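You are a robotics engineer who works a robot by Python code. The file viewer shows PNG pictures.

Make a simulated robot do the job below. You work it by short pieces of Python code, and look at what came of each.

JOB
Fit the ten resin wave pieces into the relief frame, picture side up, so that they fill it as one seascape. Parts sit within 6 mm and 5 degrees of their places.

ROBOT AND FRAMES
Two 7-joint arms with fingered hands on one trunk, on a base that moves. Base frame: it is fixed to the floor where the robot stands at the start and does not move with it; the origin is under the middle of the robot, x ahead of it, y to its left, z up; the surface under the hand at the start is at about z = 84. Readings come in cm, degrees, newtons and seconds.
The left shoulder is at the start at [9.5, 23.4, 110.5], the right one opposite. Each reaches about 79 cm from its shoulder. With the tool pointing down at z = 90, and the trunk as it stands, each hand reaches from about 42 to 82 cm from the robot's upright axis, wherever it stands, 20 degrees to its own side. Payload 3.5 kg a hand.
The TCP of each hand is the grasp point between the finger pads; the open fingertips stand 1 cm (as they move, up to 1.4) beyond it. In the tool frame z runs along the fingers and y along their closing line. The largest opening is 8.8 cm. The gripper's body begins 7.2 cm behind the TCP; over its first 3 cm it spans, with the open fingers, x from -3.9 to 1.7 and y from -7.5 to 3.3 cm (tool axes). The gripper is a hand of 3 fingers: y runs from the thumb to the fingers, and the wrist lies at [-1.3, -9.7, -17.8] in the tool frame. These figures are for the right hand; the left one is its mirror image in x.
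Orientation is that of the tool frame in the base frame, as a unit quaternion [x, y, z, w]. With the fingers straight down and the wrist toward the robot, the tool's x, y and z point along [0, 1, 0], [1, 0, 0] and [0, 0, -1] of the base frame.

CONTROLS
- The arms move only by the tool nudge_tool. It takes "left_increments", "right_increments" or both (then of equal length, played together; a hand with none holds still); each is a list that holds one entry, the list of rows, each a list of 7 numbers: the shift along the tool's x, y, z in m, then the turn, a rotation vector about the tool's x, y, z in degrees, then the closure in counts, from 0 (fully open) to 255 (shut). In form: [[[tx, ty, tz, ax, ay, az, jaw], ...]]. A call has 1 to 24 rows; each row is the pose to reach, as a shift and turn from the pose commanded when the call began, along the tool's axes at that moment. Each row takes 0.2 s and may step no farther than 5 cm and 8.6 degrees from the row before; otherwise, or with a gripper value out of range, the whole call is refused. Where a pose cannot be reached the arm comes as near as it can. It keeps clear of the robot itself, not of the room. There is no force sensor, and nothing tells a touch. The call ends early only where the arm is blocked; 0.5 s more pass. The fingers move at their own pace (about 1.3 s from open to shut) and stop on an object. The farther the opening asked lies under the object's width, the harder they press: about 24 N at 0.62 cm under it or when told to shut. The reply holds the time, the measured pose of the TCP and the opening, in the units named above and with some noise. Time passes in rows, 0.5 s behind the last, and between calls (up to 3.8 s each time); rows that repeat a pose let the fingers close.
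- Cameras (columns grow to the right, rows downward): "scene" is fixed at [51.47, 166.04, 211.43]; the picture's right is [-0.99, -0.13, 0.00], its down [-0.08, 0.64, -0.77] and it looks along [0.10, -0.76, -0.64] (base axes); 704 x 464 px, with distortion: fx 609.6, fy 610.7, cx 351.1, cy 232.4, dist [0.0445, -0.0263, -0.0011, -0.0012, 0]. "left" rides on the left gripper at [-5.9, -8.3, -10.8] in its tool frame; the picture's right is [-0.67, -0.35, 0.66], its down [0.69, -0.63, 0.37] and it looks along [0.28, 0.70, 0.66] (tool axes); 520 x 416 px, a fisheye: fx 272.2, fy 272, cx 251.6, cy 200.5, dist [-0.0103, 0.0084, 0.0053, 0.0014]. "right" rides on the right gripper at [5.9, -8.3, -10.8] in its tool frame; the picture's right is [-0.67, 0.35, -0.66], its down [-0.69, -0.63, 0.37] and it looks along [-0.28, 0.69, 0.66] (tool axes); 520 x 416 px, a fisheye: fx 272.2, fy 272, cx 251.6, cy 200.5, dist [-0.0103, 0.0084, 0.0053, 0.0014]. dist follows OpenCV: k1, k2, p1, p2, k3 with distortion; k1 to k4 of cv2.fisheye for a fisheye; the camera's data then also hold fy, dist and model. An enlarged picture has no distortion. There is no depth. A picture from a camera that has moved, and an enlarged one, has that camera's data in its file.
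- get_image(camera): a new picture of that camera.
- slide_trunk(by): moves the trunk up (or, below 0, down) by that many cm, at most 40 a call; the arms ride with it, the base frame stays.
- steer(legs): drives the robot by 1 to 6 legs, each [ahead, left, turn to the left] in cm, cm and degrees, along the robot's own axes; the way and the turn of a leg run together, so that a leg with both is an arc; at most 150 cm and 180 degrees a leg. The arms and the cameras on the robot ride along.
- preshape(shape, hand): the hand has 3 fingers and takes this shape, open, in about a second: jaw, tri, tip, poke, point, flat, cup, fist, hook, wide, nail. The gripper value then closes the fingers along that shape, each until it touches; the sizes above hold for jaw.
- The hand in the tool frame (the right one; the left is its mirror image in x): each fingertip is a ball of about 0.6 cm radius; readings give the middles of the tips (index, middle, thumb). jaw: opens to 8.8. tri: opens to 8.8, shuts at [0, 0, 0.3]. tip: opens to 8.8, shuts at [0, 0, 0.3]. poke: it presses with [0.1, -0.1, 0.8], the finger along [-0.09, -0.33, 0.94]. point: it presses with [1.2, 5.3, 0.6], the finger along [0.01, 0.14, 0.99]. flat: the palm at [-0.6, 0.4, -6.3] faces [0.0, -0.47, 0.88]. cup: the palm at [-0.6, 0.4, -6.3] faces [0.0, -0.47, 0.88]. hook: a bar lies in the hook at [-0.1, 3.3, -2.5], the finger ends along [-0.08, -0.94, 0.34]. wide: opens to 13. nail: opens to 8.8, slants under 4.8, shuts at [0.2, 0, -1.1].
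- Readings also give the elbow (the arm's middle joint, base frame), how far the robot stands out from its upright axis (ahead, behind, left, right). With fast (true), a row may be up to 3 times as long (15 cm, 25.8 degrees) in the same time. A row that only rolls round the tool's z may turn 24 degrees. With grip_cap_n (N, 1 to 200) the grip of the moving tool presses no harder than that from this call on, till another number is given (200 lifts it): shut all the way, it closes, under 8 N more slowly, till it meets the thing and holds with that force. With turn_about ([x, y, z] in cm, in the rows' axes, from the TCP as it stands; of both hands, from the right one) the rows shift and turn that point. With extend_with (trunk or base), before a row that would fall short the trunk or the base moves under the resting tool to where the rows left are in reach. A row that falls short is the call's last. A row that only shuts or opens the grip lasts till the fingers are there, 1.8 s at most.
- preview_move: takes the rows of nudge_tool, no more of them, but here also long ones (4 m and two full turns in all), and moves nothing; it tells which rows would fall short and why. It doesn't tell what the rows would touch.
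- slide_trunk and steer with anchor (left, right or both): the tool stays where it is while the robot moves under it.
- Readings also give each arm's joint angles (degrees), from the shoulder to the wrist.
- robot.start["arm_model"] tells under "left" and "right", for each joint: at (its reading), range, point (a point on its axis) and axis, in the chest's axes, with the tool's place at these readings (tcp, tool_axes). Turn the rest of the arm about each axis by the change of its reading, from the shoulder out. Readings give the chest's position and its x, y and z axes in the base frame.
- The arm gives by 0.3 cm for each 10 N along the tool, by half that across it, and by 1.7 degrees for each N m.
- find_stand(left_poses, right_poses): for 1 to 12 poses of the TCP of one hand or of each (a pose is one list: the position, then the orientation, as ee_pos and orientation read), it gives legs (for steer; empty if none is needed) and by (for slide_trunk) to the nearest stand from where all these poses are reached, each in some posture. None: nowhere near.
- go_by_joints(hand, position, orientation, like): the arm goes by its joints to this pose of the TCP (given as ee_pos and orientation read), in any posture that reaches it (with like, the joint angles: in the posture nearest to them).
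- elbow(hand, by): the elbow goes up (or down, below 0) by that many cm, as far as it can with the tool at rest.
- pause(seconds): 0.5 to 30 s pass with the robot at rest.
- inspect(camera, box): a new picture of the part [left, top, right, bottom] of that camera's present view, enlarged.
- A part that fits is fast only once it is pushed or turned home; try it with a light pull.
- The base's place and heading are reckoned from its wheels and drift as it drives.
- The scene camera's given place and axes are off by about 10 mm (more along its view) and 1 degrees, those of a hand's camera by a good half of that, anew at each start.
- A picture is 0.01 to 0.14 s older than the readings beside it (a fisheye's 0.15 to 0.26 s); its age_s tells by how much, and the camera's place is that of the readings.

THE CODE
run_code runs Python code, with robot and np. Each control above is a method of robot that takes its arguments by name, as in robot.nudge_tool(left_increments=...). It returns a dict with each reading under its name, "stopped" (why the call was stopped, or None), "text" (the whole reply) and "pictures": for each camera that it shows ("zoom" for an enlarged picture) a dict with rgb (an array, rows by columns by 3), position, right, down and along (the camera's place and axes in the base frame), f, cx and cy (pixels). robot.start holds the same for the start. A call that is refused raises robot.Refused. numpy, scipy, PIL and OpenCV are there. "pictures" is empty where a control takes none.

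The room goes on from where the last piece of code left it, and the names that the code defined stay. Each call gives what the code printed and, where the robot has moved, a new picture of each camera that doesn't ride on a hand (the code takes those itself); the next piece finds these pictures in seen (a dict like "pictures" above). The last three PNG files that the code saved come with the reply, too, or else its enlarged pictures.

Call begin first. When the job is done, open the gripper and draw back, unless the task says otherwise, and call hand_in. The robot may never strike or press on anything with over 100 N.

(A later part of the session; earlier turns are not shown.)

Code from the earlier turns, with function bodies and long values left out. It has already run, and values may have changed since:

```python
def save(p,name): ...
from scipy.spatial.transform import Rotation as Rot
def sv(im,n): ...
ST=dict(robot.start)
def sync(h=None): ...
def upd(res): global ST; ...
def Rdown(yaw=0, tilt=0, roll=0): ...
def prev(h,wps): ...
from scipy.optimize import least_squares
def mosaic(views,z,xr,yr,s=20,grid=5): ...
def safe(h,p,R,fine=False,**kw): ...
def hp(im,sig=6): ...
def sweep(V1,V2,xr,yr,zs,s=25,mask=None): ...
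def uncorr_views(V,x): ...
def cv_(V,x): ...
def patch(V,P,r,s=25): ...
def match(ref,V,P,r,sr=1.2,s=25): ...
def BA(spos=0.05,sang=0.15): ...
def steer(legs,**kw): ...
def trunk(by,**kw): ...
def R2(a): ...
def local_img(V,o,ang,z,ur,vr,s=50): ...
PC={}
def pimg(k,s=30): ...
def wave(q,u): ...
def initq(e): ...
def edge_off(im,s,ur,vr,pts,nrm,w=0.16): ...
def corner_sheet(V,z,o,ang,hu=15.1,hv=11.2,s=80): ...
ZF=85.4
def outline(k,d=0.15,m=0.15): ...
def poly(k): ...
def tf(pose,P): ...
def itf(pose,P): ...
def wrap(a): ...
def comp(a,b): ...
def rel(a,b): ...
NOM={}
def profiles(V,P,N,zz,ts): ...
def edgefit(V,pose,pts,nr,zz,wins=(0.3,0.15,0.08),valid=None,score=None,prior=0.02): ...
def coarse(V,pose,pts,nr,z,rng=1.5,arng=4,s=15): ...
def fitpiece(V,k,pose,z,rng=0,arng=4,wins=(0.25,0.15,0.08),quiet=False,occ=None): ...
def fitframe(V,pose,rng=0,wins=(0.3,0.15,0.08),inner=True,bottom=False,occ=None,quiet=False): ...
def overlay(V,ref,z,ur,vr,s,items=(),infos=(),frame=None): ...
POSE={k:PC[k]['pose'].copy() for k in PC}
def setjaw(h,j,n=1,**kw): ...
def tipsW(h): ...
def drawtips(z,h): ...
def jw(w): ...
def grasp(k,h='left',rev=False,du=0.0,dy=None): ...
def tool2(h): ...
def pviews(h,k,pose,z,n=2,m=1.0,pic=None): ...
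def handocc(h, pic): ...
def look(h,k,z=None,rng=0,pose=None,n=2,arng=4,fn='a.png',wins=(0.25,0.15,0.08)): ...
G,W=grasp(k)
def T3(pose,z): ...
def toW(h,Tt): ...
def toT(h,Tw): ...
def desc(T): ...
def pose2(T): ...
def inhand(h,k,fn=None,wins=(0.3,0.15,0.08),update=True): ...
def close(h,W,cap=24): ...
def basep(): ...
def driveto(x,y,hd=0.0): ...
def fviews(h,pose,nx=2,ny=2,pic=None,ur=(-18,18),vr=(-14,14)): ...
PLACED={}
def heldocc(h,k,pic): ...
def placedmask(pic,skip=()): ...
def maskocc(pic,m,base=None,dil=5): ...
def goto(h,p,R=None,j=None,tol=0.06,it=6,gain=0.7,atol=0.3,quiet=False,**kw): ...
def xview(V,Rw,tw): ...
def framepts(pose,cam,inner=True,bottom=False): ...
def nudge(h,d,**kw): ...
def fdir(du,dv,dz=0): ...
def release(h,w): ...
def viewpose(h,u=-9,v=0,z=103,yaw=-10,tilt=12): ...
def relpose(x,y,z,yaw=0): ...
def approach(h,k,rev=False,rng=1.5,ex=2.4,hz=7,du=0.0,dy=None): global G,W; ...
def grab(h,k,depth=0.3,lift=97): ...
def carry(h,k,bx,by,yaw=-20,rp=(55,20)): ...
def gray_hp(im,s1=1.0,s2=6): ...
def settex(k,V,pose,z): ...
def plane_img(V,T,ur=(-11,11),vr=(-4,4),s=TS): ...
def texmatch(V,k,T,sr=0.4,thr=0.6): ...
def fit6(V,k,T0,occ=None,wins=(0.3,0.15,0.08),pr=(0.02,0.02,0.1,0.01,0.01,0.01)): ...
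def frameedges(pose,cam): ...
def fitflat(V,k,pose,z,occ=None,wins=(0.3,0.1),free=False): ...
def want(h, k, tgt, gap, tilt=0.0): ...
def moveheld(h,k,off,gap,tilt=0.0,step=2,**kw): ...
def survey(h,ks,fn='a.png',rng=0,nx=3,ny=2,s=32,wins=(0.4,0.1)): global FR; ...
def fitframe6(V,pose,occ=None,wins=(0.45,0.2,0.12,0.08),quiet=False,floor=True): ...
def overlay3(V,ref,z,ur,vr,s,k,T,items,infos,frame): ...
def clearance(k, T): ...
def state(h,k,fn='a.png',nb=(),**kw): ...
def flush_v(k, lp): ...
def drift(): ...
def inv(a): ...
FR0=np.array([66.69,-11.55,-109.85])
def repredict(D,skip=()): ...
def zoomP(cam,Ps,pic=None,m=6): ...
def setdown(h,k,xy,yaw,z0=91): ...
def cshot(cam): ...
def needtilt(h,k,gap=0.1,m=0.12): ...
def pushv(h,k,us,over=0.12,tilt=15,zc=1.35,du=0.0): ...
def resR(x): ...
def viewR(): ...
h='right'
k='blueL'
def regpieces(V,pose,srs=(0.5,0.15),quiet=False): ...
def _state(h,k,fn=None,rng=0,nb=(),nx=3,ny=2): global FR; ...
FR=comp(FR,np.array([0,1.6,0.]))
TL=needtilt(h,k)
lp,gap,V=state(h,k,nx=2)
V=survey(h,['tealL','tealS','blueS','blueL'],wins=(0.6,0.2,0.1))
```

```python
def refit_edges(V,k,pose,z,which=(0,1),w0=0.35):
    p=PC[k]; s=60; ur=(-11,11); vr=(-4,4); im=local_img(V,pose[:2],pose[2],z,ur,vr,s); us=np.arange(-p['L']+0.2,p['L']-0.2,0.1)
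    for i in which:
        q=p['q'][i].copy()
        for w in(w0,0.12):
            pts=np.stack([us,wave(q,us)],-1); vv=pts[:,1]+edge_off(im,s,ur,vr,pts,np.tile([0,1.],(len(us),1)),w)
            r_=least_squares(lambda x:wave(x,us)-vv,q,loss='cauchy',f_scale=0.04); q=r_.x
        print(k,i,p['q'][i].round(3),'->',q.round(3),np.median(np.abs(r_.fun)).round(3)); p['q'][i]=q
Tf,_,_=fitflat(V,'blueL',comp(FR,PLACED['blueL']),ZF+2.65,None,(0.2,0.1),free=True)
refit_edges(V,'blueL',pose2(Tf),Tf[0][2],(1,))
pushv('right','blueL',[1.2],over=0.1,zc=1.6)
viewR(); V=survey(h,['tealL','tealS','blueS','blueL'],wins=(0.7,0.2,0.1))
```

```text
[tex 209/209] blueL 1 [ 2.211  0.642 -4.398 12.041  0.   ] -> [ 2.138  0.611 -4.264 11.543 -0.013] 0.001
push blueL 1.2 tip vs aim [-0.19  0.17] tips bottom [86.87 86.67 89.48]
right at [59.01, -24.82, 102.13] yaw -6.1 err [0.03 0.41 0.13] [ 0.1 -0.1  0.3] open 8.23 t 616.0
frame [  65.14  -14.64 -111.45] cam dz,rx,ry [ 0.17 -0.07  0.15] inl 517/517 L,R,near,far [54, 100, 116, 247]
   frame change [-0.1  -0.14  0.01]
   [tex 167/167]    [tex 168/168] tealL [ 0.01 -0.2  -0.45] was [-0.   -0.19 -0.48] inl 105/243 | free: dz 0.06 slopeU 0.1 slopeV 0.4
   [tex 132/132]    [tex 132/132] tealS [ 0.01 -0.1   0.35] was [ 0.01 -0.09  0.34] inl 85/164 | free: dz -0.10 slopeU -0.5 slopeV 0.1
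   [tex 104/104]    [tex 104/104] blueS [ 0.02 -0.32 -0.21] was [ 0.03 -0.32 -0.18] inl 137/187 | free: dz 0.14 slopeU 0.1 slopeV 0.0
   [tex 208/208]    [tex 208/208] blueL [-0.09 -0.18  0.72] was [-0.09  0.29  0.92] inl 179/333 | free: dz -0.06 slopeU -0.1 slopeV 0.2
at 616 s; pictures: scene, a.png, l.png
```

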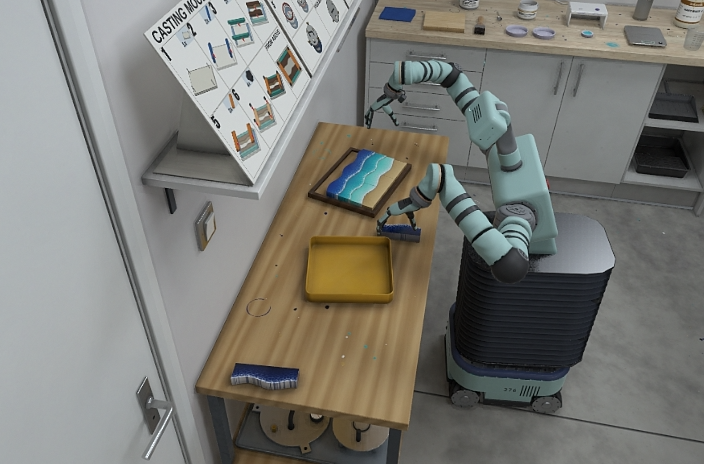

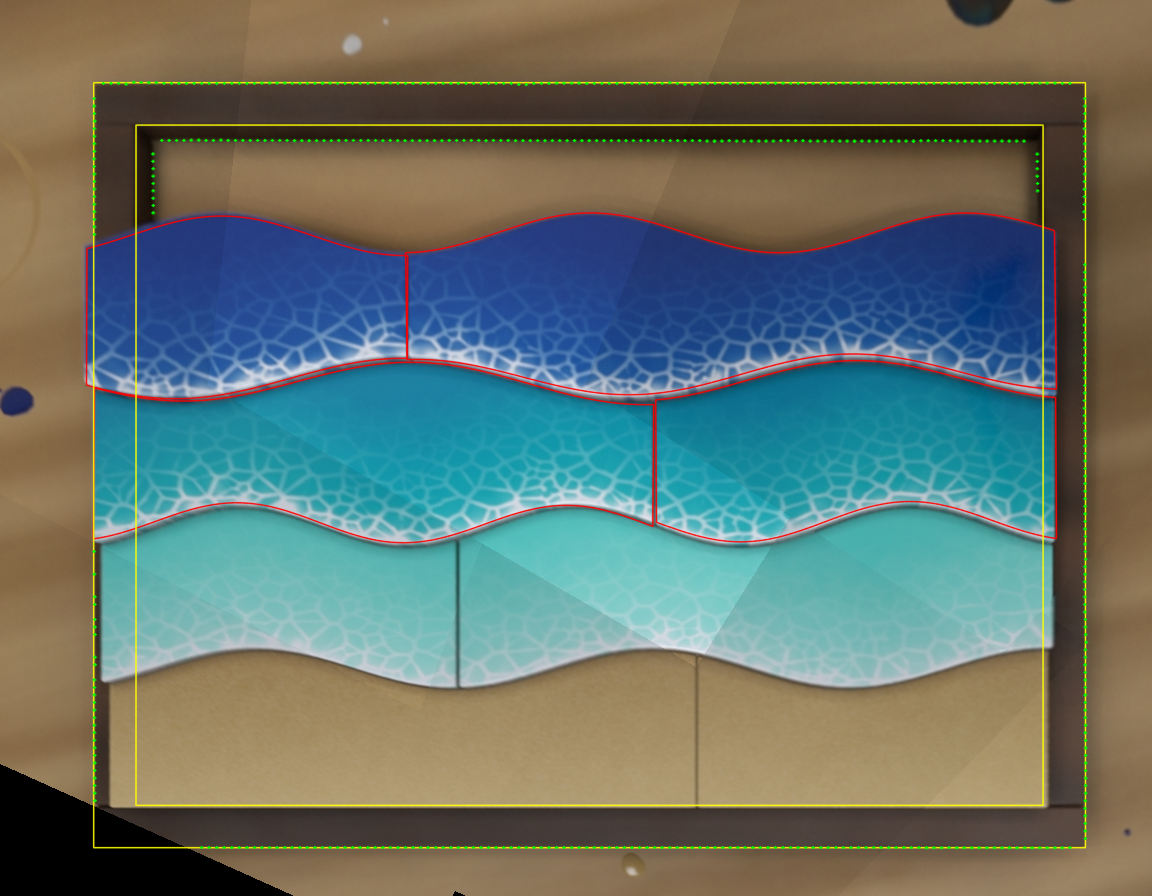

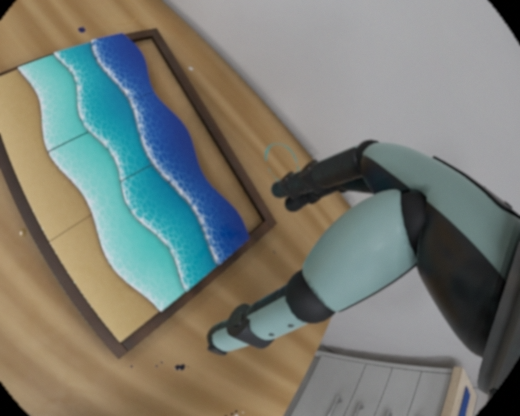

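```python
safe('right',*relpose(45,-28,102,0))
h='left'; safe(h,*relpose(55,22,102,0)); driveto(5,-23)
viewpose(h,-14,-1,102)
V=survey(h,list(PLACED),rng=1.5,wins=(0.5,0.2,0.1))
```

```text
right at [49.55, -29.82, 101.94] yaw 0.3 err [ 0.18 -0.3  -0.06] [-0.1 -0.1 -0.2] open 8.23 t 617.5
left at [58.85, 20.64, 101.69] yaw 0.5 err [-0.09  0.07 -0.31] [-0.2  0.3 -0. ] open 8.8 t 618.7
steer None [5.11, -22.73, 0.4] t 620.9
left at [69.33, -1.16, 102.18] yaw -31.6 err [-0.    0.09  0.18] [ 0.   0.1 -0.2] open 8.8 t 622.3
frame [  65.28  -14.95 -111.27] cam dz,rx,ry [ 0.09 -0.1   0.14] inl 526/534 L,R,near,far [109, 64, 129, 224]
   frame change [0.24 0.24 0.18]
   [tex 210/210]    [tex 210/210] sandL [-0.09 -0.04  0.07] was [-0.11 -0.05  0.15] inl 270/335 | free: dz 0.02 slopeU 0.0 slopeV -0.2
   [tex 105/105]    [tex 106/106] sandS [-0.21 -0.08  0.09] was [-0.15 -0.07  0.14] inl 167/218 | free: dz 0.06 slopeU 0.0 slopeV 0.1
   [tex 96/96]    [tex 97/97] turqS [-0.09 -0.15  0.57] was [-0.09 -0.16  0.49] inl 158/200 | free: dz 0.04 slopeU -0.1 slopeV 2.3
   [tex 185/185]    [tex 184/185] turqL [-0.11 -0.17  0.37] was [-0.01 -0.16  0.38] inl 186/236 | free: dz 0.05 slopeU 0.1 slopeV -0.2
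   [tex 169/169]    [tex 170/170] tealL [-0.06 -0.19 -0.4 ] was [ 0.01 -0.2  -0.45] inl 126/212 | free: dz 0.05 slopeU -0.1 slopeV 1.4
   [tex 122/122]    [tex 121/121] tealS [-0.02 -0.12  0.36] was [ 0.01 -0.1   0.35] inl 112/198 | free: dz 0.14 slopeU -0.5 slopeV -0.0
   [tex 107/107]    [tex 107/107] blueS [-0.07 -0.32 -0.21] was [ 0.02 -0.32 -0.21] inl 179/188 | free: dz 0.12 slopeU 0.2 slopeV 0.1
   [tex 203/203]    [tex 203/203] blueL [-0.09 -0.2   0.78] was [-0.09 -0.18  0.72] inl 239/341 | free: dz -0.02 slopeU 0.0 slopeV 0.3
at 623 s; pictures: scene, a.png, l.png
```

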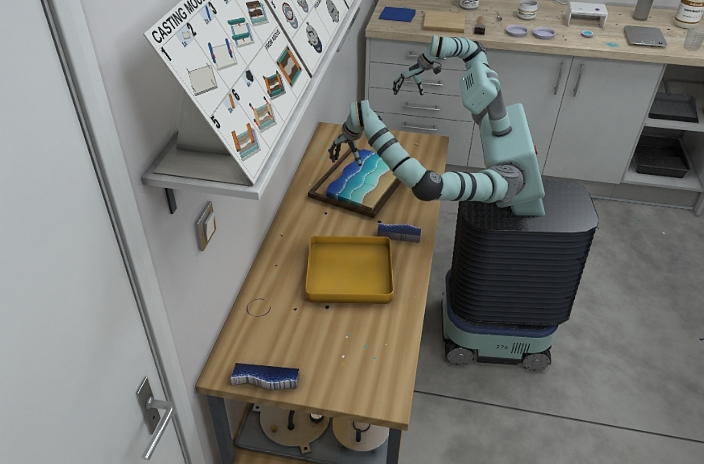

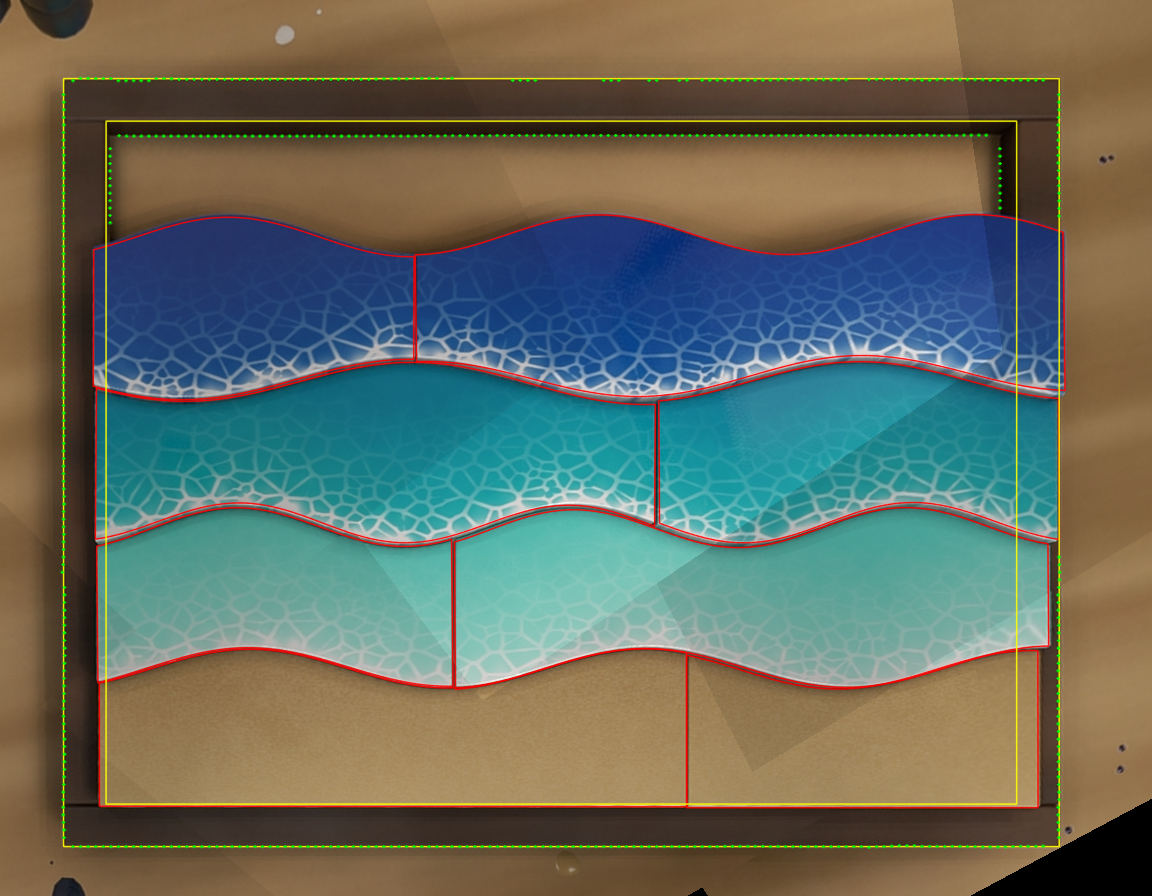

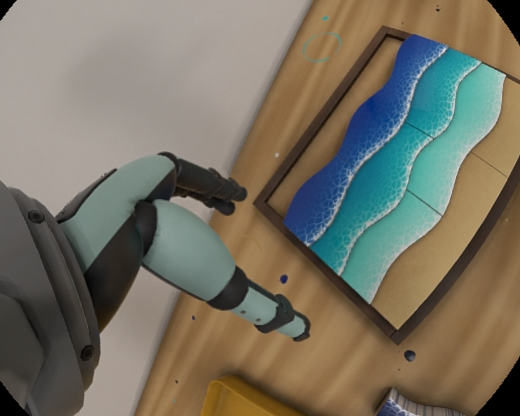

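```python
repredict(comp(FR,inv(FR0))); k='navyL'; print(POSE[k])
safe(h,*relpose(55,22,100,-10)); driveto(9,54)
safe(h,[74,72,97],Rdown(-45)); POSE[k],V=look(h,k,rng=2.0); save(V[0],'l.png')
ok=approach(h,k,rng=0.6)
```

```text
[ 82.277  71.829 179.141]
left at [60.08, -0.37, 99.95] yaw -9.6 err [ 0.12 -0.03 -0.05] [ 0.2 -0.3  0. ] open 8.8 t 624.0
steer None [8.88, 53.7, 0.5] t 628.2
left at [74.04, 72.18, 96.94] yaw -45.0 err [ 0.04  0.18 -0.06] [0.1 0.  0. ] open 8.8 t 629.7
navyL [ 81.51  72.13 179.06] inl 161/163/301 sd [0.02 0.01 0.12]
   change [ 0.77 -0.29 -0.08]
grasp [ 0.09 -0.13 82.12] W 4.68 world [ 81.4  72.3 -98.8]
left hand would fall short: row 1, 2 (row 1: the arm is stretched; short by 1.6 cm and 11.0 degrees; the last pose is in reach with the trunk moved by -5.0 cm; with extend_with the robot looks for a place from which the rows are in reach)
at 630 s; pictures: scene, a.png, l.png
```

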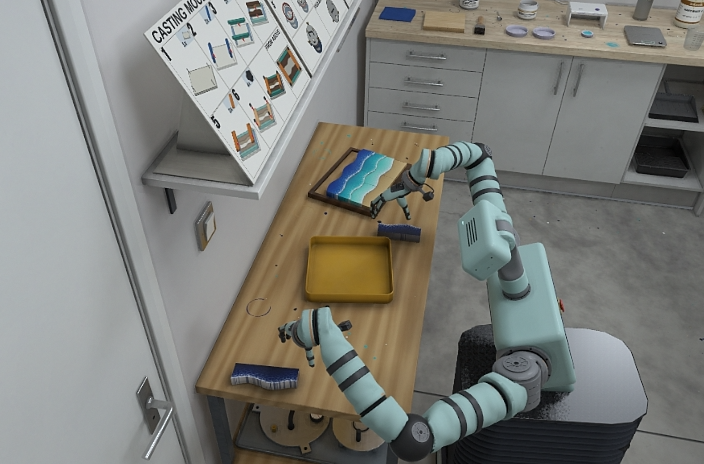

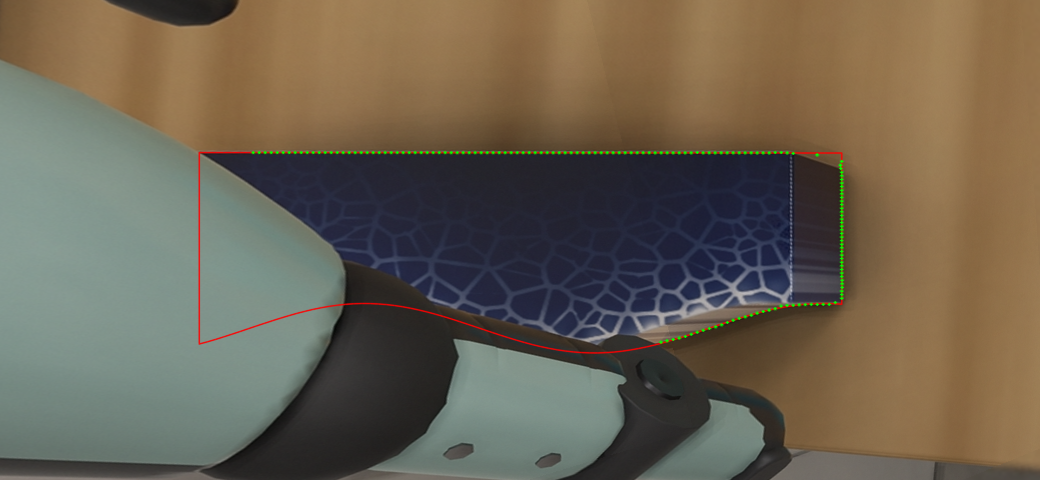

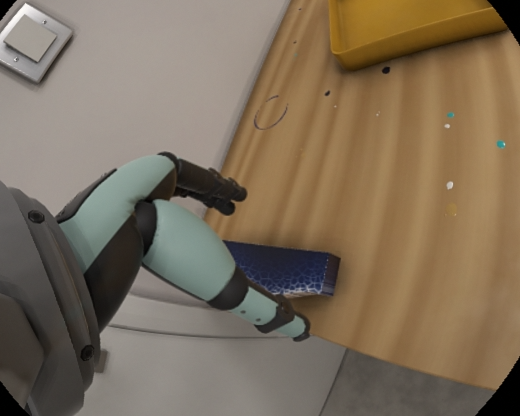

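```python
_look=look
def look(h,k,z=None,rng=0,pose=None,n=2,arng=4,fn='a.png',wins=None):
    z=PC[k]['z'] if z is None else z; pose=POSE[k] if pose is None else pose
    upd(robot.pause(seconds=0.5)); V=pviews(h,k,pose,z,n,1.0+rng); ps=np.array(pose,float)
    for sr in(min(1.4,max(0.6,rng+0.4)),0.4):
        A,B=texmatch(V,k,T3(ps,z),sr,0.7)
        if len(A)<8: print('few matches',len(A)); break
        r_=least_squares(lambda x:(tf(x,A)-B).ravel(),np.r_[np.median(B-A,0),0],loss='cauchy',f_scale=0.1); ps=comp(ps,r_.x)
    T,ni,nn=fit6(V,k,T3(ps,z),handocc(h,V[0]),(0.2,0.1),pr=(0.02,0.02,0.1,1,1,0.01)); ps=pose2(T)
    print(k,desc(T),'change',rel(pose,ps).round(2))
    if fn: sv(overlay(V,ps,T[0][2],(-13,13),(-6,6),40,[(k,ps,T[0][2])],[]),fn)
    return ps,V
POSE[k]=comp(POSE[k],np.array([-1.25,0,0]))
driveto(11,59); trunk(-5,anchor='both')
ok=approach(h,k,rng=1.0)
```

```text
steer None [11.48, 59.35, 0.3] t 631.7
trunk None [22.75, 59.2, 91.77] [0.8853, 0.0071, -0.465] [76.11, 77.54, 96.94] [56.62, 31.03, 101.96]
grasp [ 0.09 -0.13 82.12] W 4.68 world [ 82.7  72.2 -98.8]
left hand would fall short: row 1, 2 (row 1: the arm is stretched; short by 1.0 cm and 6.0 degrees; another posture of the arm reaches the last pose; with extend_with the robot looks for a place from which the rows are in reach)
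at 633 s; pictures: scene
```

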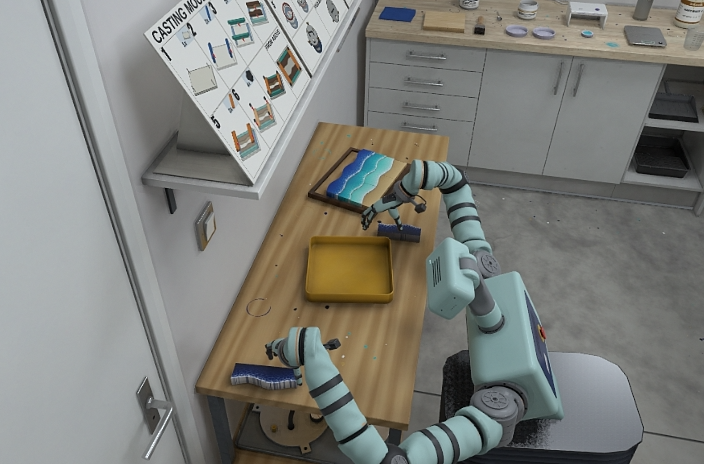

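```python
sync(h); print(ST['left_joint angles'])
for yw in(-85,-91,-94,-99):
    for z in(92,86.3): print(yw,z,prev(h,[([80,73,94],Rdown(-75)),([82.7,72.2,z],Rdown(yw))]).split('\n')[0][:150])
print(robot.find_stand(left_poses=[[82.7,72.2,z,*map(float,Rot.from_matrix(Rdown(-96)).as_quat())] for z in(86,93)])['text'])
```

```text
[117.1, 68.9, -46.2, 84.1, 130.7, -104.7, 34.6]
-85 92 every row is in reach
-85 86.3 every row is in reach
-91 92 every row is in reach
-91 86.3 every row is in reach
-94 92 every row is in reach
-94 86.3 every row is in reach
-99 92 left hand would fall short: row 2 (row 2: the arm is stretched; short by 0.4 cm and 3.0 degrees; no clear posture reaches the last pose from here; it 
-99 86.3 every row is in reach
legs: [[7.5, 0.0, 0.0], [0.0, 0.0, -15.0]]
by: 0.0
at 633 s; pictures: scene
```

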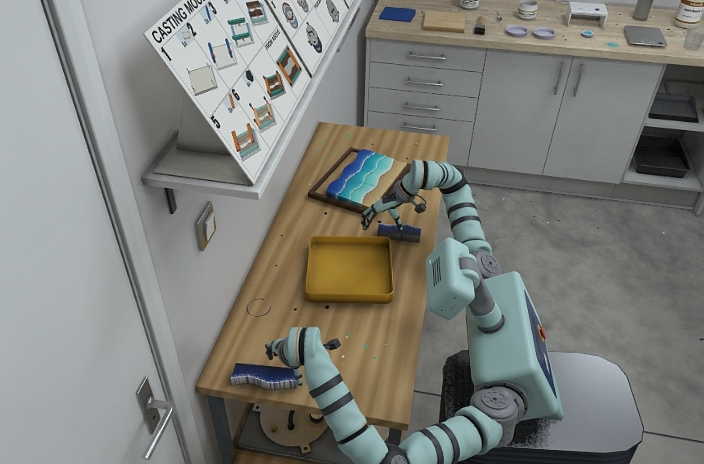

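```python
safe(h,[80,73,93],Rdown(-75))
ok=approach(h,k,rng=1.0,dy=-2.0,hz=5)
if ok: ok=grab(h,k,depth=0.25,lift=0); print(ok)
```

```text
left at [80.27, 73.21, 93.05] yaw -74.8 err [0.27 0.21 0.05] [0.2 0.3 0.2] open 8.8 t 635.2
grasp [ 0.1  -0.16 88.  ] W 4.71 world [ 82.7  72.3 -92.9]
left at [82.87, 72.32, 91.79] yaw -93.0 err [ 0.21  0.04 -0.01] [ 0.   0.1 -0. ] open 7.25 t 636.6
   [tex 110/110] navyL xy [82.83 72.16] z 86.70 ang 179.11  slopeU 0.0 slopeV -0.0 change [-0.07 -0.05  0.05]
left at [82.7, 72.3, 88.37] yaw -93.0 err [-0.03 -0.03 -0.03] [-0.1  0.1 -0.1] [0.2, 0.16] open 7.24 t 640.0
   [tex 112/112] navyL xy [82.76 72.11] z 86.72 ang 179.12  slopeU 0.0 slopeV -0.0 change [0.08 0.05 0.01]
left at [82.95, 72.23, 86.53] yaw -93.0 err [ 0.29 -0.04 -0.02] [-0.1  0.  -0.1] [0.13, 0.06, 0.05, 0.18] open 7.24 t 643.6
closed 3.6 W 4.71 [[-0.47, 2.5, 0.31], [0.96, 2.47, 0.19], [0.09, -2.79, 0.17]] [82.95, 72.25, 86.53]
   [tex 99/99] navyL xy [82.85 72.28] z 86.73 ang 179.90  slopeU -0.1 slopeV -0.0 change [-0.09 -0.17  0.78]
   [tex 98/98] inhand navyL xy [82.85 72.28] z 86.73 ang 179.95  slopeU -0.1 slopeV 0.0 inl 163/195 slip [-0.   -0.   -0.07] [0.  0.1 0. ]
left at [82.93, 72.2, 88.08] yaw -93.0 err [-0.02 -0.03 -0.05] [ 0.1 -0.1  0. ] open 3.59 t 647.9
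   [tex 102/102] inhand navyL xy [82.77 72.24] z 88.26 ang -179.74  slopeU -1.3 slopeV 0.1 inl 161/196 slip [ 0.02 -0.   -0.09] [0.1 1.3 0.4]
grip depth [0.48 0.39 0.35] open 3.59
True
at 648 s; pictures: scene, a.png, b.png, l.png
```

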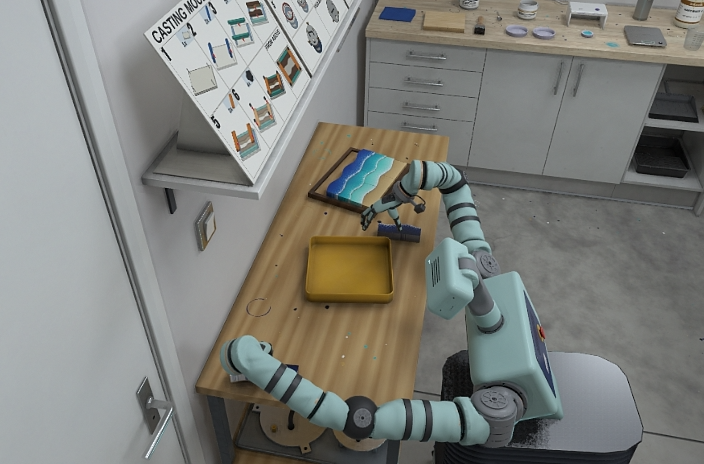

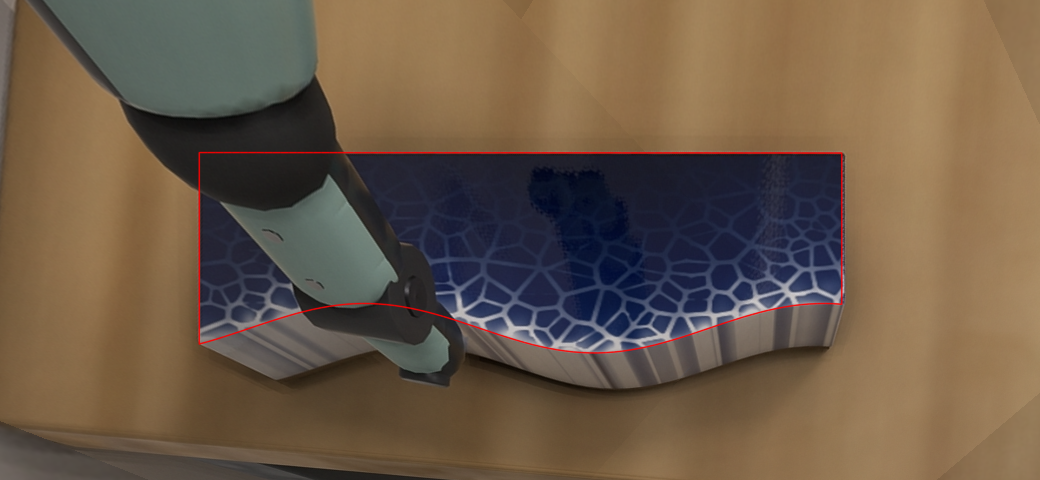

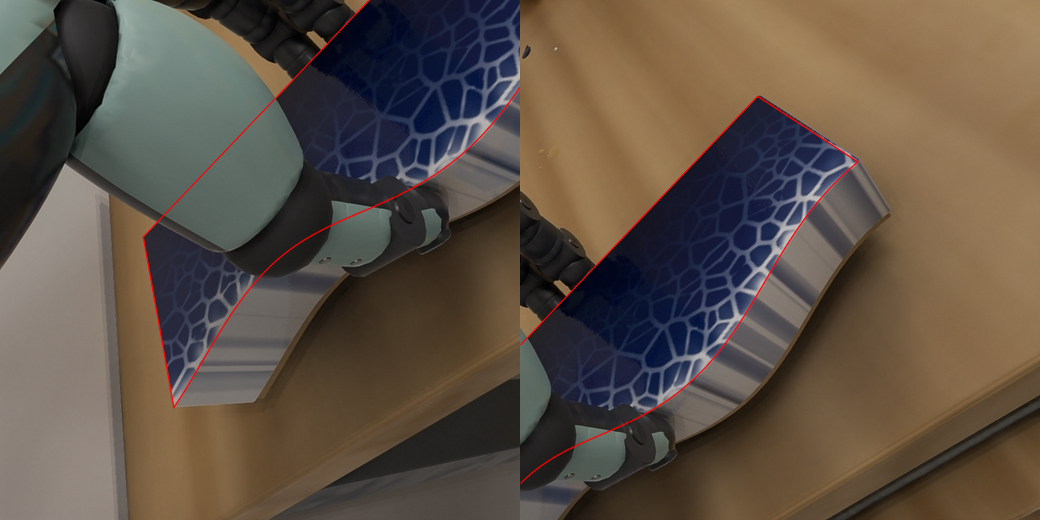

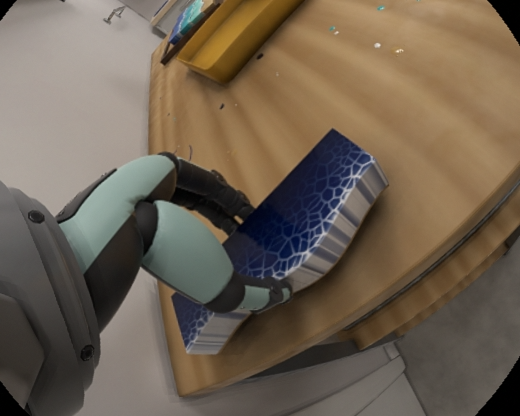

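```python
safe(h,[70,63,88.6],Rdown(-80),step=2,astep=5); safe(h,[68,63,89],Rdown(-25),step=2,astep=5); upd(robot.pause(seconds=1.0))
T,V=inhand(h,k,wins=(0.45,0.2,0.08)); dep=-(T[1].T@(tipsW(h)-T[0]).T)[2]; print(dep.round(2),ST['left_opening'])
if dep.mean()>0.33:
    nudge(h,[0,0,8],step=2); sync(); driveto(6,-22); upd(robot.pause(seconds=0.5)); inhand(h,k,wins=(0.45,0.2,0.08))
    p,R=want(h,k,NOM[k]+[0.5,0.0,0],6.5); safe(h,p,R,step=2.5)
    lp,gap,V=state(h,k,rng=1)
```

```text
left at [69.68, 62.87, 88.75] yaw -80.1 err [-0.32 -0.13  0.15] [-0.4  0.2 -0.1] open 3.58 t 651.1
left at [68.36, 63.17, 89.18] yaw -25.0 err [0.36 0.17 0.18] [ 0.3  0.  -0. ] open 3.53 t 653.9
   [tex 94/94] inhand navyL xy [68.3  63.08] z 89.35 ang -111.26  slopeU -0.4 slopeV -0.5 inl 107/180 slip [ 0.   -0.01 -0.01] [-0.5 -0.6  0.5]
[0.43 0.54 0.38] 3.53
left at [68.14, 63.02, 97.19] yaw -25.0 err [0.14 0.02 0.19] [-0.1  0.1 -0. ] open 3.53 t 656.3
steer None [5.94, -20.29, -0.3] t 660.9
   [tex 93/93] inhand navyL xy [ 62.94 -16.95] z 97.40 ang -111.86  slopeU -0.4 slopeV -0.6 inl 124/194 slip [ 0.02 -0.    0.  ] [-0.1 -0.1  0.4]
left at [75.81, -12.07, 94.62] yaw -25.6 err [-0.26  0.1  -0.01] [ 0.3  0.4 -0.2] open 3.54 t 663.0
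reg [  65.5   -15.64 -111.44] cam [ 0.19 -0.13  0.69] {'sandL': (48, [0.01, -0.0]), 'turqS': (98, [0.0, 0.0]), 'turqL': (78, [0.03, 0.0]), 'tealL': (167, [-0.0, -0.0]), 'tealS': (94, [0.01, -0.0]), 'blueS': (92, [-0.01, 0.03]), 'blueL': (196, [-0.02, -0.01])}
   frame change [ 0.56  0.45 -0.17] inl 773
   rim fit vs pieces [-0.02  0.03 -0.12] 170
   [tex 91/91] inhand navyL xy [ 75.57 -12.18] z 94.83 ang -111.40  slopeU 0.1 slopeV -0.8 inl 131/191 slip [ 0.08 -0.11  0.05] [-0.5 -0.3 -0.1]
== navyL bottom off nominal [-0.03 -0.93  0.04] gap 6.49..6.57 u -14.93..1.13 v 5.27..10.27 tips z [93.74 93.64 93.81] depth [0.45 0.55 0.46]
   clear {'blueS': [-0.51, -0.44], 'blueL': [-0.58, -0.53]}
at 663 s; pictures: scene, a.png, l.png
```

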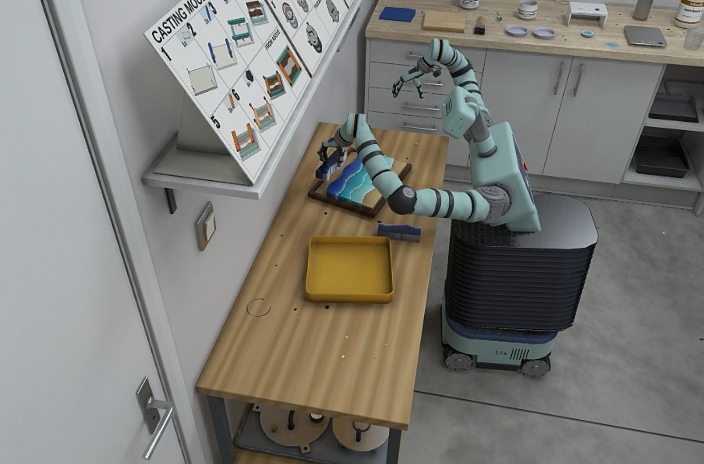

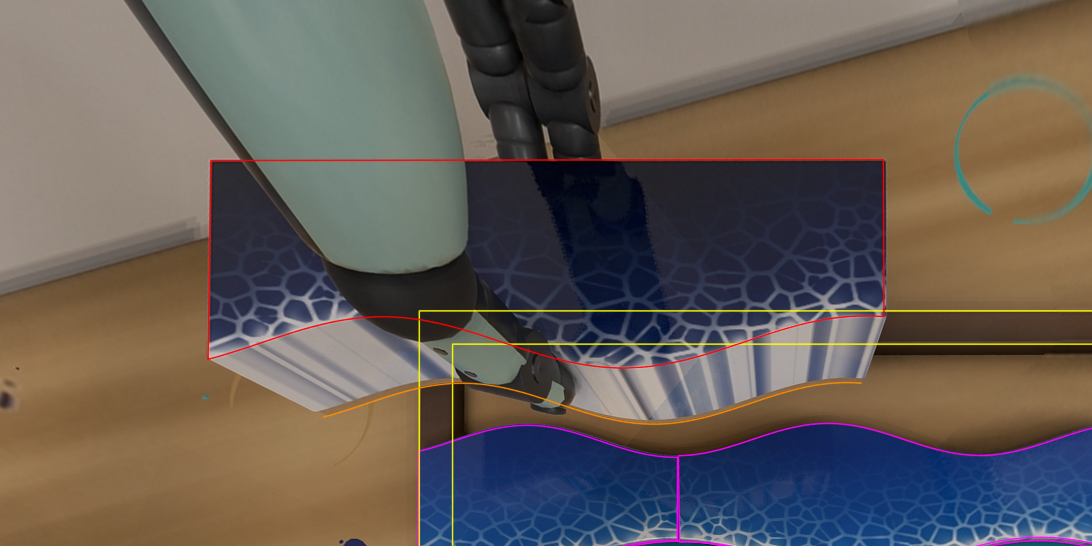

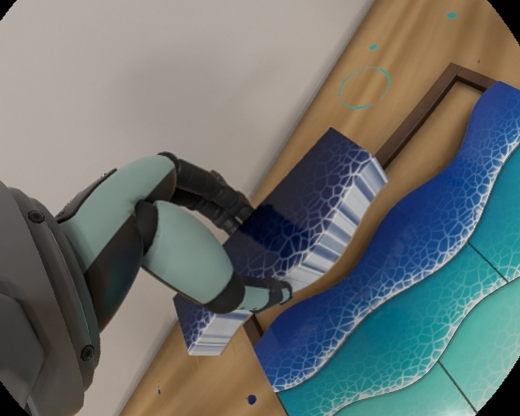

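```python
TL=needtilt(h,k); print('tilt',TL)
p,R=want(h,k,NOM[k]+[0.25,0.15,0],3.0,TL); print(prev(h,[(p,R)]).split('\n')[0])
moveheld(h,k,[0.25,0.15,0],3.0,tilt=TL,it=0)
lp,gap,V=state(h,k,fn=None,nx=2)
moveheld(h,k,[0.2,0.1,0],1.1,tilt=TL,it=0,step=0.5)
lp,gap,V=state(h,k,fn=None,nx=2)
moveheld(h,k,[0.1,-0.25,0],0.95,tilt=TL,it=0,step=0.15,astep=0.7)
lp,gap,V=state(h,k)
```

```text
tilt 10.5
every row is in reach
left at [77.31, -12.96, 91.42] yaw -25.5 err [ 0.19 -0.1   0.01] [ 0.  -0.1  0. ] [] open 3.51 t 664.3
reg [  65.59  -15.64 -111.65] cam [ 0.06 -0.07  0.6 ] {'sandL': (12, [0.02, -0.0]), 'turqS': (58, [0.01, -0.0]), 'turqL': (38, [0.05, -0.0]), 'tealL': (165, [0.0, -0.0]), 'tealS': (57, [0.02, -0.0]), 'blueS': (105, [-0.01, 0.03]), 'blueL': (201, [-0.01, -0.01])}
   frame change [-0.04  0.08 -0.21] inl 635
   rim fit vs pieces [-0.03  0.08 -0.02] 154
   [tex 88/88] inhand navyL xy [ 77.11 -13.15] z 91.53 ang -110.31  slopeU -0.2 slopeV -10.3 inl 140/190 slip [ 0.05  0.01 -0.11] [ 0.  -0.1  1.3]
== navyL bottom off nominal [0.31 0.27 1.34] gap 2.86..3.77 u -14.64..1.51 v 6.54..11.61 tips z [90.14 90.01 91.06] depth [0.34 0.44 0.33]
   clear {'blueS': [0.44, 0.9], 'blueL': [0.61, 0.93]}
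left at [77.23, -12.97, 89.54] yaw -26.9 err [ 0.01 -0.17 -0.08] [-0.1  0.2  0.2] [] open 3.54 t 666.0
reg [  65.66  -15.71 -111.55] cam [0.18 0.01 0.53] {'turqS': (87, [0.01, -0.0]), 'turqL': (47, [0.04, 0.0]), 'tealL': (160, [0.0, -0.0]), 'tealS': (46, [0.01, -0.0]), 'blueS': (107, [-0.01, 0.03]), 'blueL': (202, [-0.02, -0.01])}
   frame change [0.04 0.1  0.11] inl 647
   rim fit vs pieces [ 0.05 -0.02  0.05] 134
   [tex 91/91] inhand navyL xy [ 77.09 -13.06] z 89.74 ang -112.63  slopeU 0.1 slopeV -10.6 inl 145/180 slip [-0.07 -0.01  0.13] [ 0.1  0.3 -1.1]
== navyL bottom off nominal [ 0.2   0.12 -1.09] gap 1.07..2.01 u -14.75..1.40 v 6.32..11.43 tips z [88.21 88.07 89.2 ] depth [0.47 0.58 0.43]
   clear {'blueS': [0.58, 0.73], 'blueL': [0.34, 0.51]}
left at [76.9, -12.74, 89.46] yaw -25.6 err [-0.06 -0.06  0.12] [0.1 0.1 0.2] [] open 3.54 t 667.4
reg [  65.62  -15.85 -111.56] cam [ 0.18 -0.11  0.58] {'turqS': (87, [0.01, 0.0]), 'turqL': (56, [0.05, 0.0]), 'tealL': (165, [0.0, -0.0]), 'tealS': (52, [0.02, -0.0]), 'blueS': (104, [-0.01, 0.03]), 'blueL': (206, [-0.02, -0.01])}
   frame change [ 0.15  0.01 -0.02] inl 668
   rim fit vs pieces [-0.09 -0.09 -0.06] 154
   [tex 87/87] inhand navyL xy [ 76.71 -12.91] z 89.71 ang -111.43  slopeU 0.0 slopeV -10.8 inl 139/182 slip [ 0.03 -0.   -0.01] [-0.1 -0.1 -0. ]
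== navyL bottom off nominal [ 0.06 -0.31  0.13] gap 1.04..1.99 u -14.84..1.22 v 5.93..10.85 tips z [88.18 88.04 89.19] depth [0.46 0.56 0.42]
   clear {'blueS': [0.11, 0.24], 'blueL': [0.04, 0.14]}
at 668 s; pictures: scene, a.png, l.png
```

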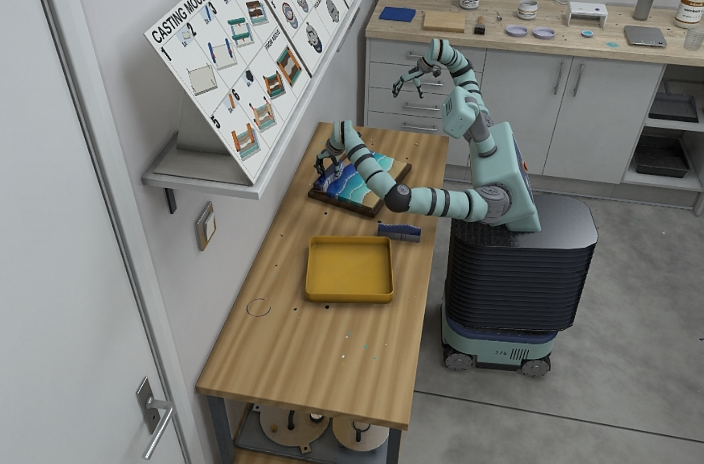

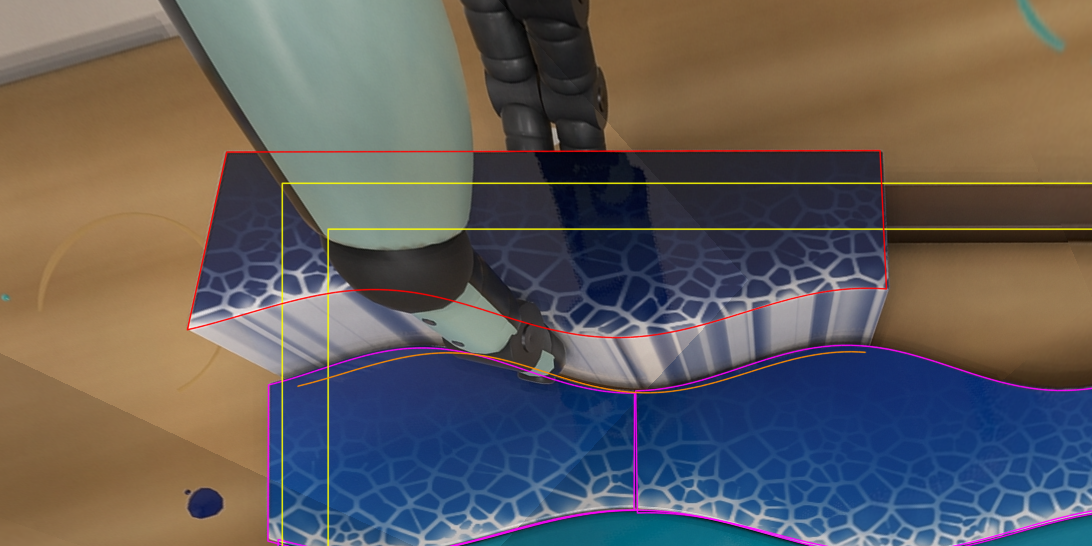

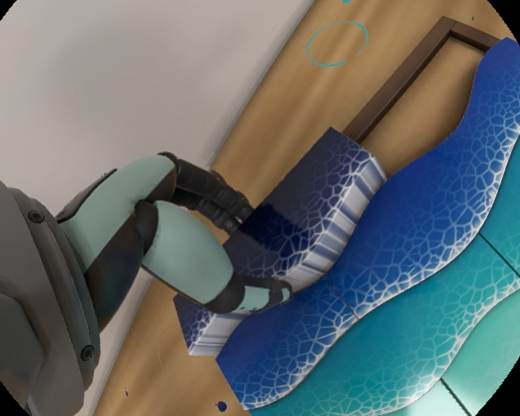

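```python
nudge(h,fdir(0.0,0.08,-0.1)); nudge(h,[0,0,-0.65],step=0.16)
lp,gap,V=state(h,k,nx=2)
```

```text
left at [77.01, -12.76, 89.35] yaw -25.7 err [-0.02 -0.05  0.11] [0.2 0.2 0.1] open 3.54 t 668.4
left at [76.89, -12.76, 88.68] yaw -25.7 err [-0.14 -0.05  0.09] [0.2 0.1 0.1] open 3.53 t 669.7
reg [  65.63  -15.72 -111.54] cam [ 0.   -0.04  0.49] {'turqS': (87, [0.01, -0.0]), 'turqL': (40, [0.05, 0.0]), 'tealL': (166, [0.0, -0.0]), 'tealS': (34, [0.02, -0.0]), 'blueS': (104, [-0.01, 0.03]), 'blueL': (196, [-0.01, -0.01])}
   frame change [-0.13 -0.04  0.02] inl 626
   rim fit vs pieces [0.25 0.04 0.01] 123
   [tex 90/90] inhand navyL xy [ 76.75 -12.89] z 88.76 ang -111.41  slopeU 0.3 slopeV -10.8 inl 142/181 slip [-0.02  0.04 -0.16] [ 0.  -0.2 -0. ]
== navyL bottom off nominal [ 0.17 -0.24  0.13] gap 0.05..1.05 u -14.73..1.34 v 6.00..10.92 tips z [87.34 87.35 88.4 ] depth [0.35 0.3  0.26]
   clear {'blueS': [0.15, 0.35], 'blueL': [0.07, 0.22]}
at 670 s; pictures: scene, a.png, l.png
```

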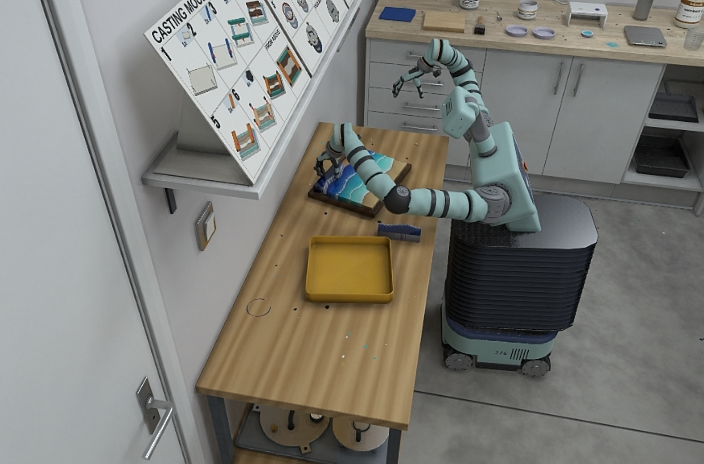

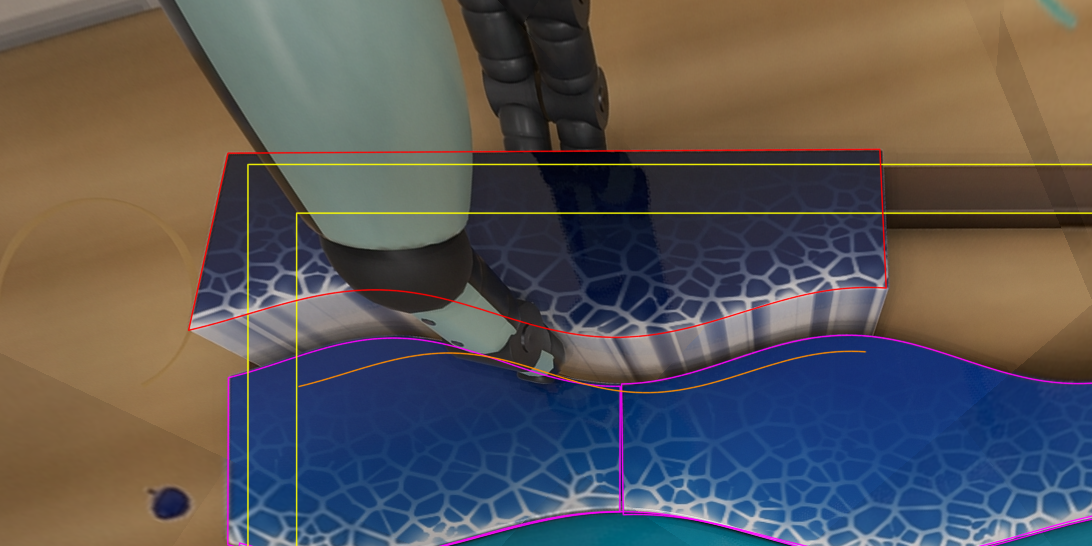

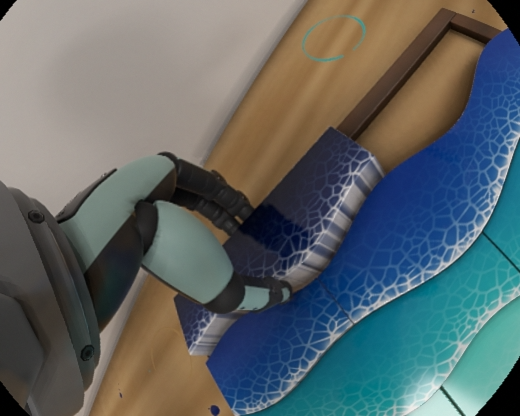

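```python
nudge(h,fdir(-0.24,0.02,0.03),step=0.12)
lp,gap,V=state(h,k,nx=2)
```

```text
left at [77.04, -12.6, 88.6] yaw -25.7 err [-0.1  -0.1  -0.02] [0.2 0.2 0.1] open 3.53 t 671.0
reg [  65.7   -15.78 -111.57] cam [ 0.07 -0.04  0.49] {'turqS': (90, [0.01, -0.0]), 'turqL': (40, [0.05, 0.0]), 'tealL': (164, [0.0, -0.0]), 'tealS': (27, [0.02, -0.0]), 'blueS': (102, [-0.01, 0.03]), 'blueL': (196, [-0.01, -0.01])}
   frame change [ 0.04  0.09 -0.03] inl 618
   rim fit vs pieces [0.32 0.05 0.1 ] 129
   [tex 90/90] inhand navyL xy [ 76.91 -12.74] z 88.75 ang -111.28  slopeU 0.3 slopeV -10.8 inl 143/180 slip [ 0.01 -0.01  0.06] [ 0.  -0.   0.1]
== navyL bottom off nominal [-0.06 -0.24  0.29] gap 0.04..1.04 u -14.97..1.11 v 6.01..10.95 tips z [87.27 87.28 88.33] depth [0.41 0.37 0.32]
   clear {'blueS': [0.19, 0.28], 'blueL': [0.16, 0.22]}
at 671 s; pictures: scene, a.png, l.png
```

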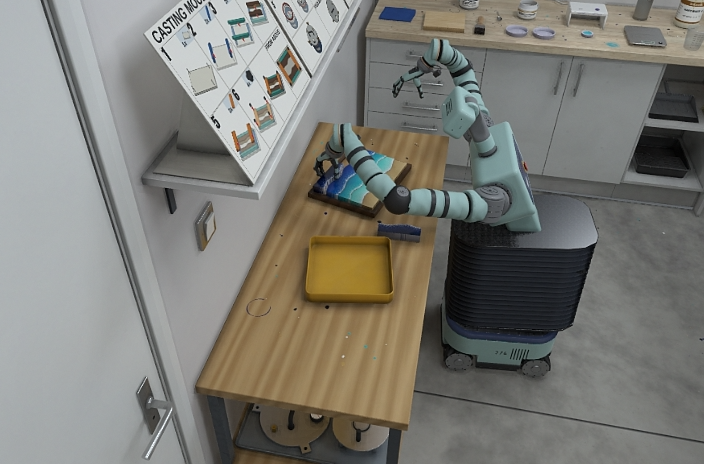

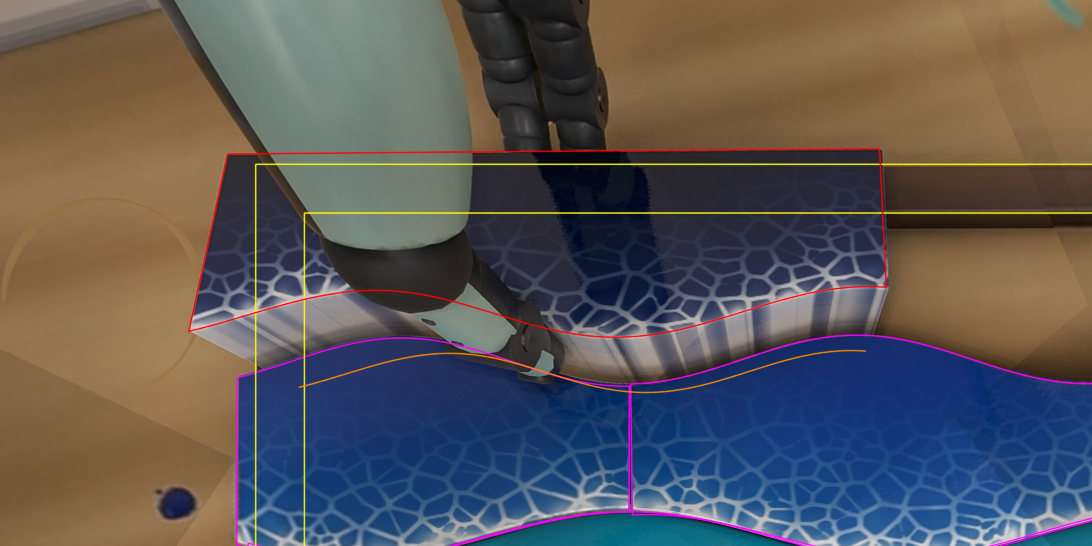

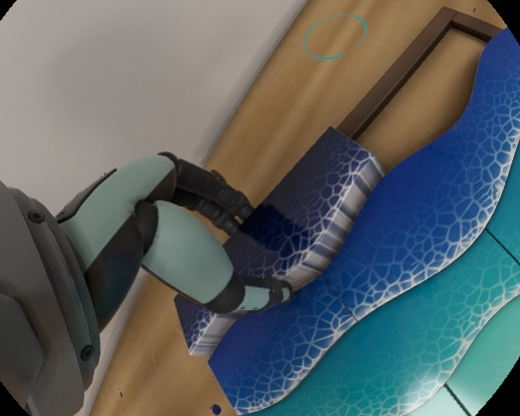

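```python
nudge(h,[0,0,-0.08])
release(h,W+2.0); PLACED[k]=lp+[0,0.1,0]; nudge(h,[0,0,3.5],step=1)
viewpose(h,-14,1,102)
V=survey(h,['blueS','blueL','navyL'],wins=(0.6,0.2,0.1))
```

```text
left at [77.09, -12.58, 88.59] yaw -25.7 err [-0.05 -0.08  0.05] [0.1 0.3 0.1] open 3.53 t 672.2
released 6.78 [[-0.48, 3.93, 0.39], [0.88, 3.97, 0.37], [-0.03, -3.98, 0.19]]
left at [77.1, -12.66, 92.01] yaw -25.7 err [-0.04 -0.16 -0.03] [0.2 0.2 0.1] open 6.78 t 675.2
left at [71.74, -2.75, 101.78] yaw -31.7 err [-0.04  0.38 -0.22] [-0.7 -0.5 -0.1] open 6.78 t 676.5
frame [  65.73  -15.58 -111.49] cam dz,rx,ry [0.09 0.   0.03] inl 320/326 L,R,near,far [73, 43, 110, 94]
   frame change [-0.2  -0.05  0.08]
   [tex 107/107]    [tex 107/107] blueS [-0.07 -0.27 -0.49] was [-0.07 -0.32 -0.21] inl 156/201 | free: dz 0.15 slopeU 0.2 slopeV 0.2
   [tex 210/210]    [tex 209/209] blueL [-0.07 -0.2   0.71] was [-0.09 -0.2   0.78] inl 228/339 | free: dz 0.01 slopeU -0.2 slopeV 0.3
   [tex 166/166]    [tex 166/166] navyL [0.04 0.02 0.02] was [-0.06 -0.14  0.29] inl 227/292 | free: dz 0.09 slopeU -0.0 slopeV -0.1
at 677 s; pictures: scene, a.png, l.png
```

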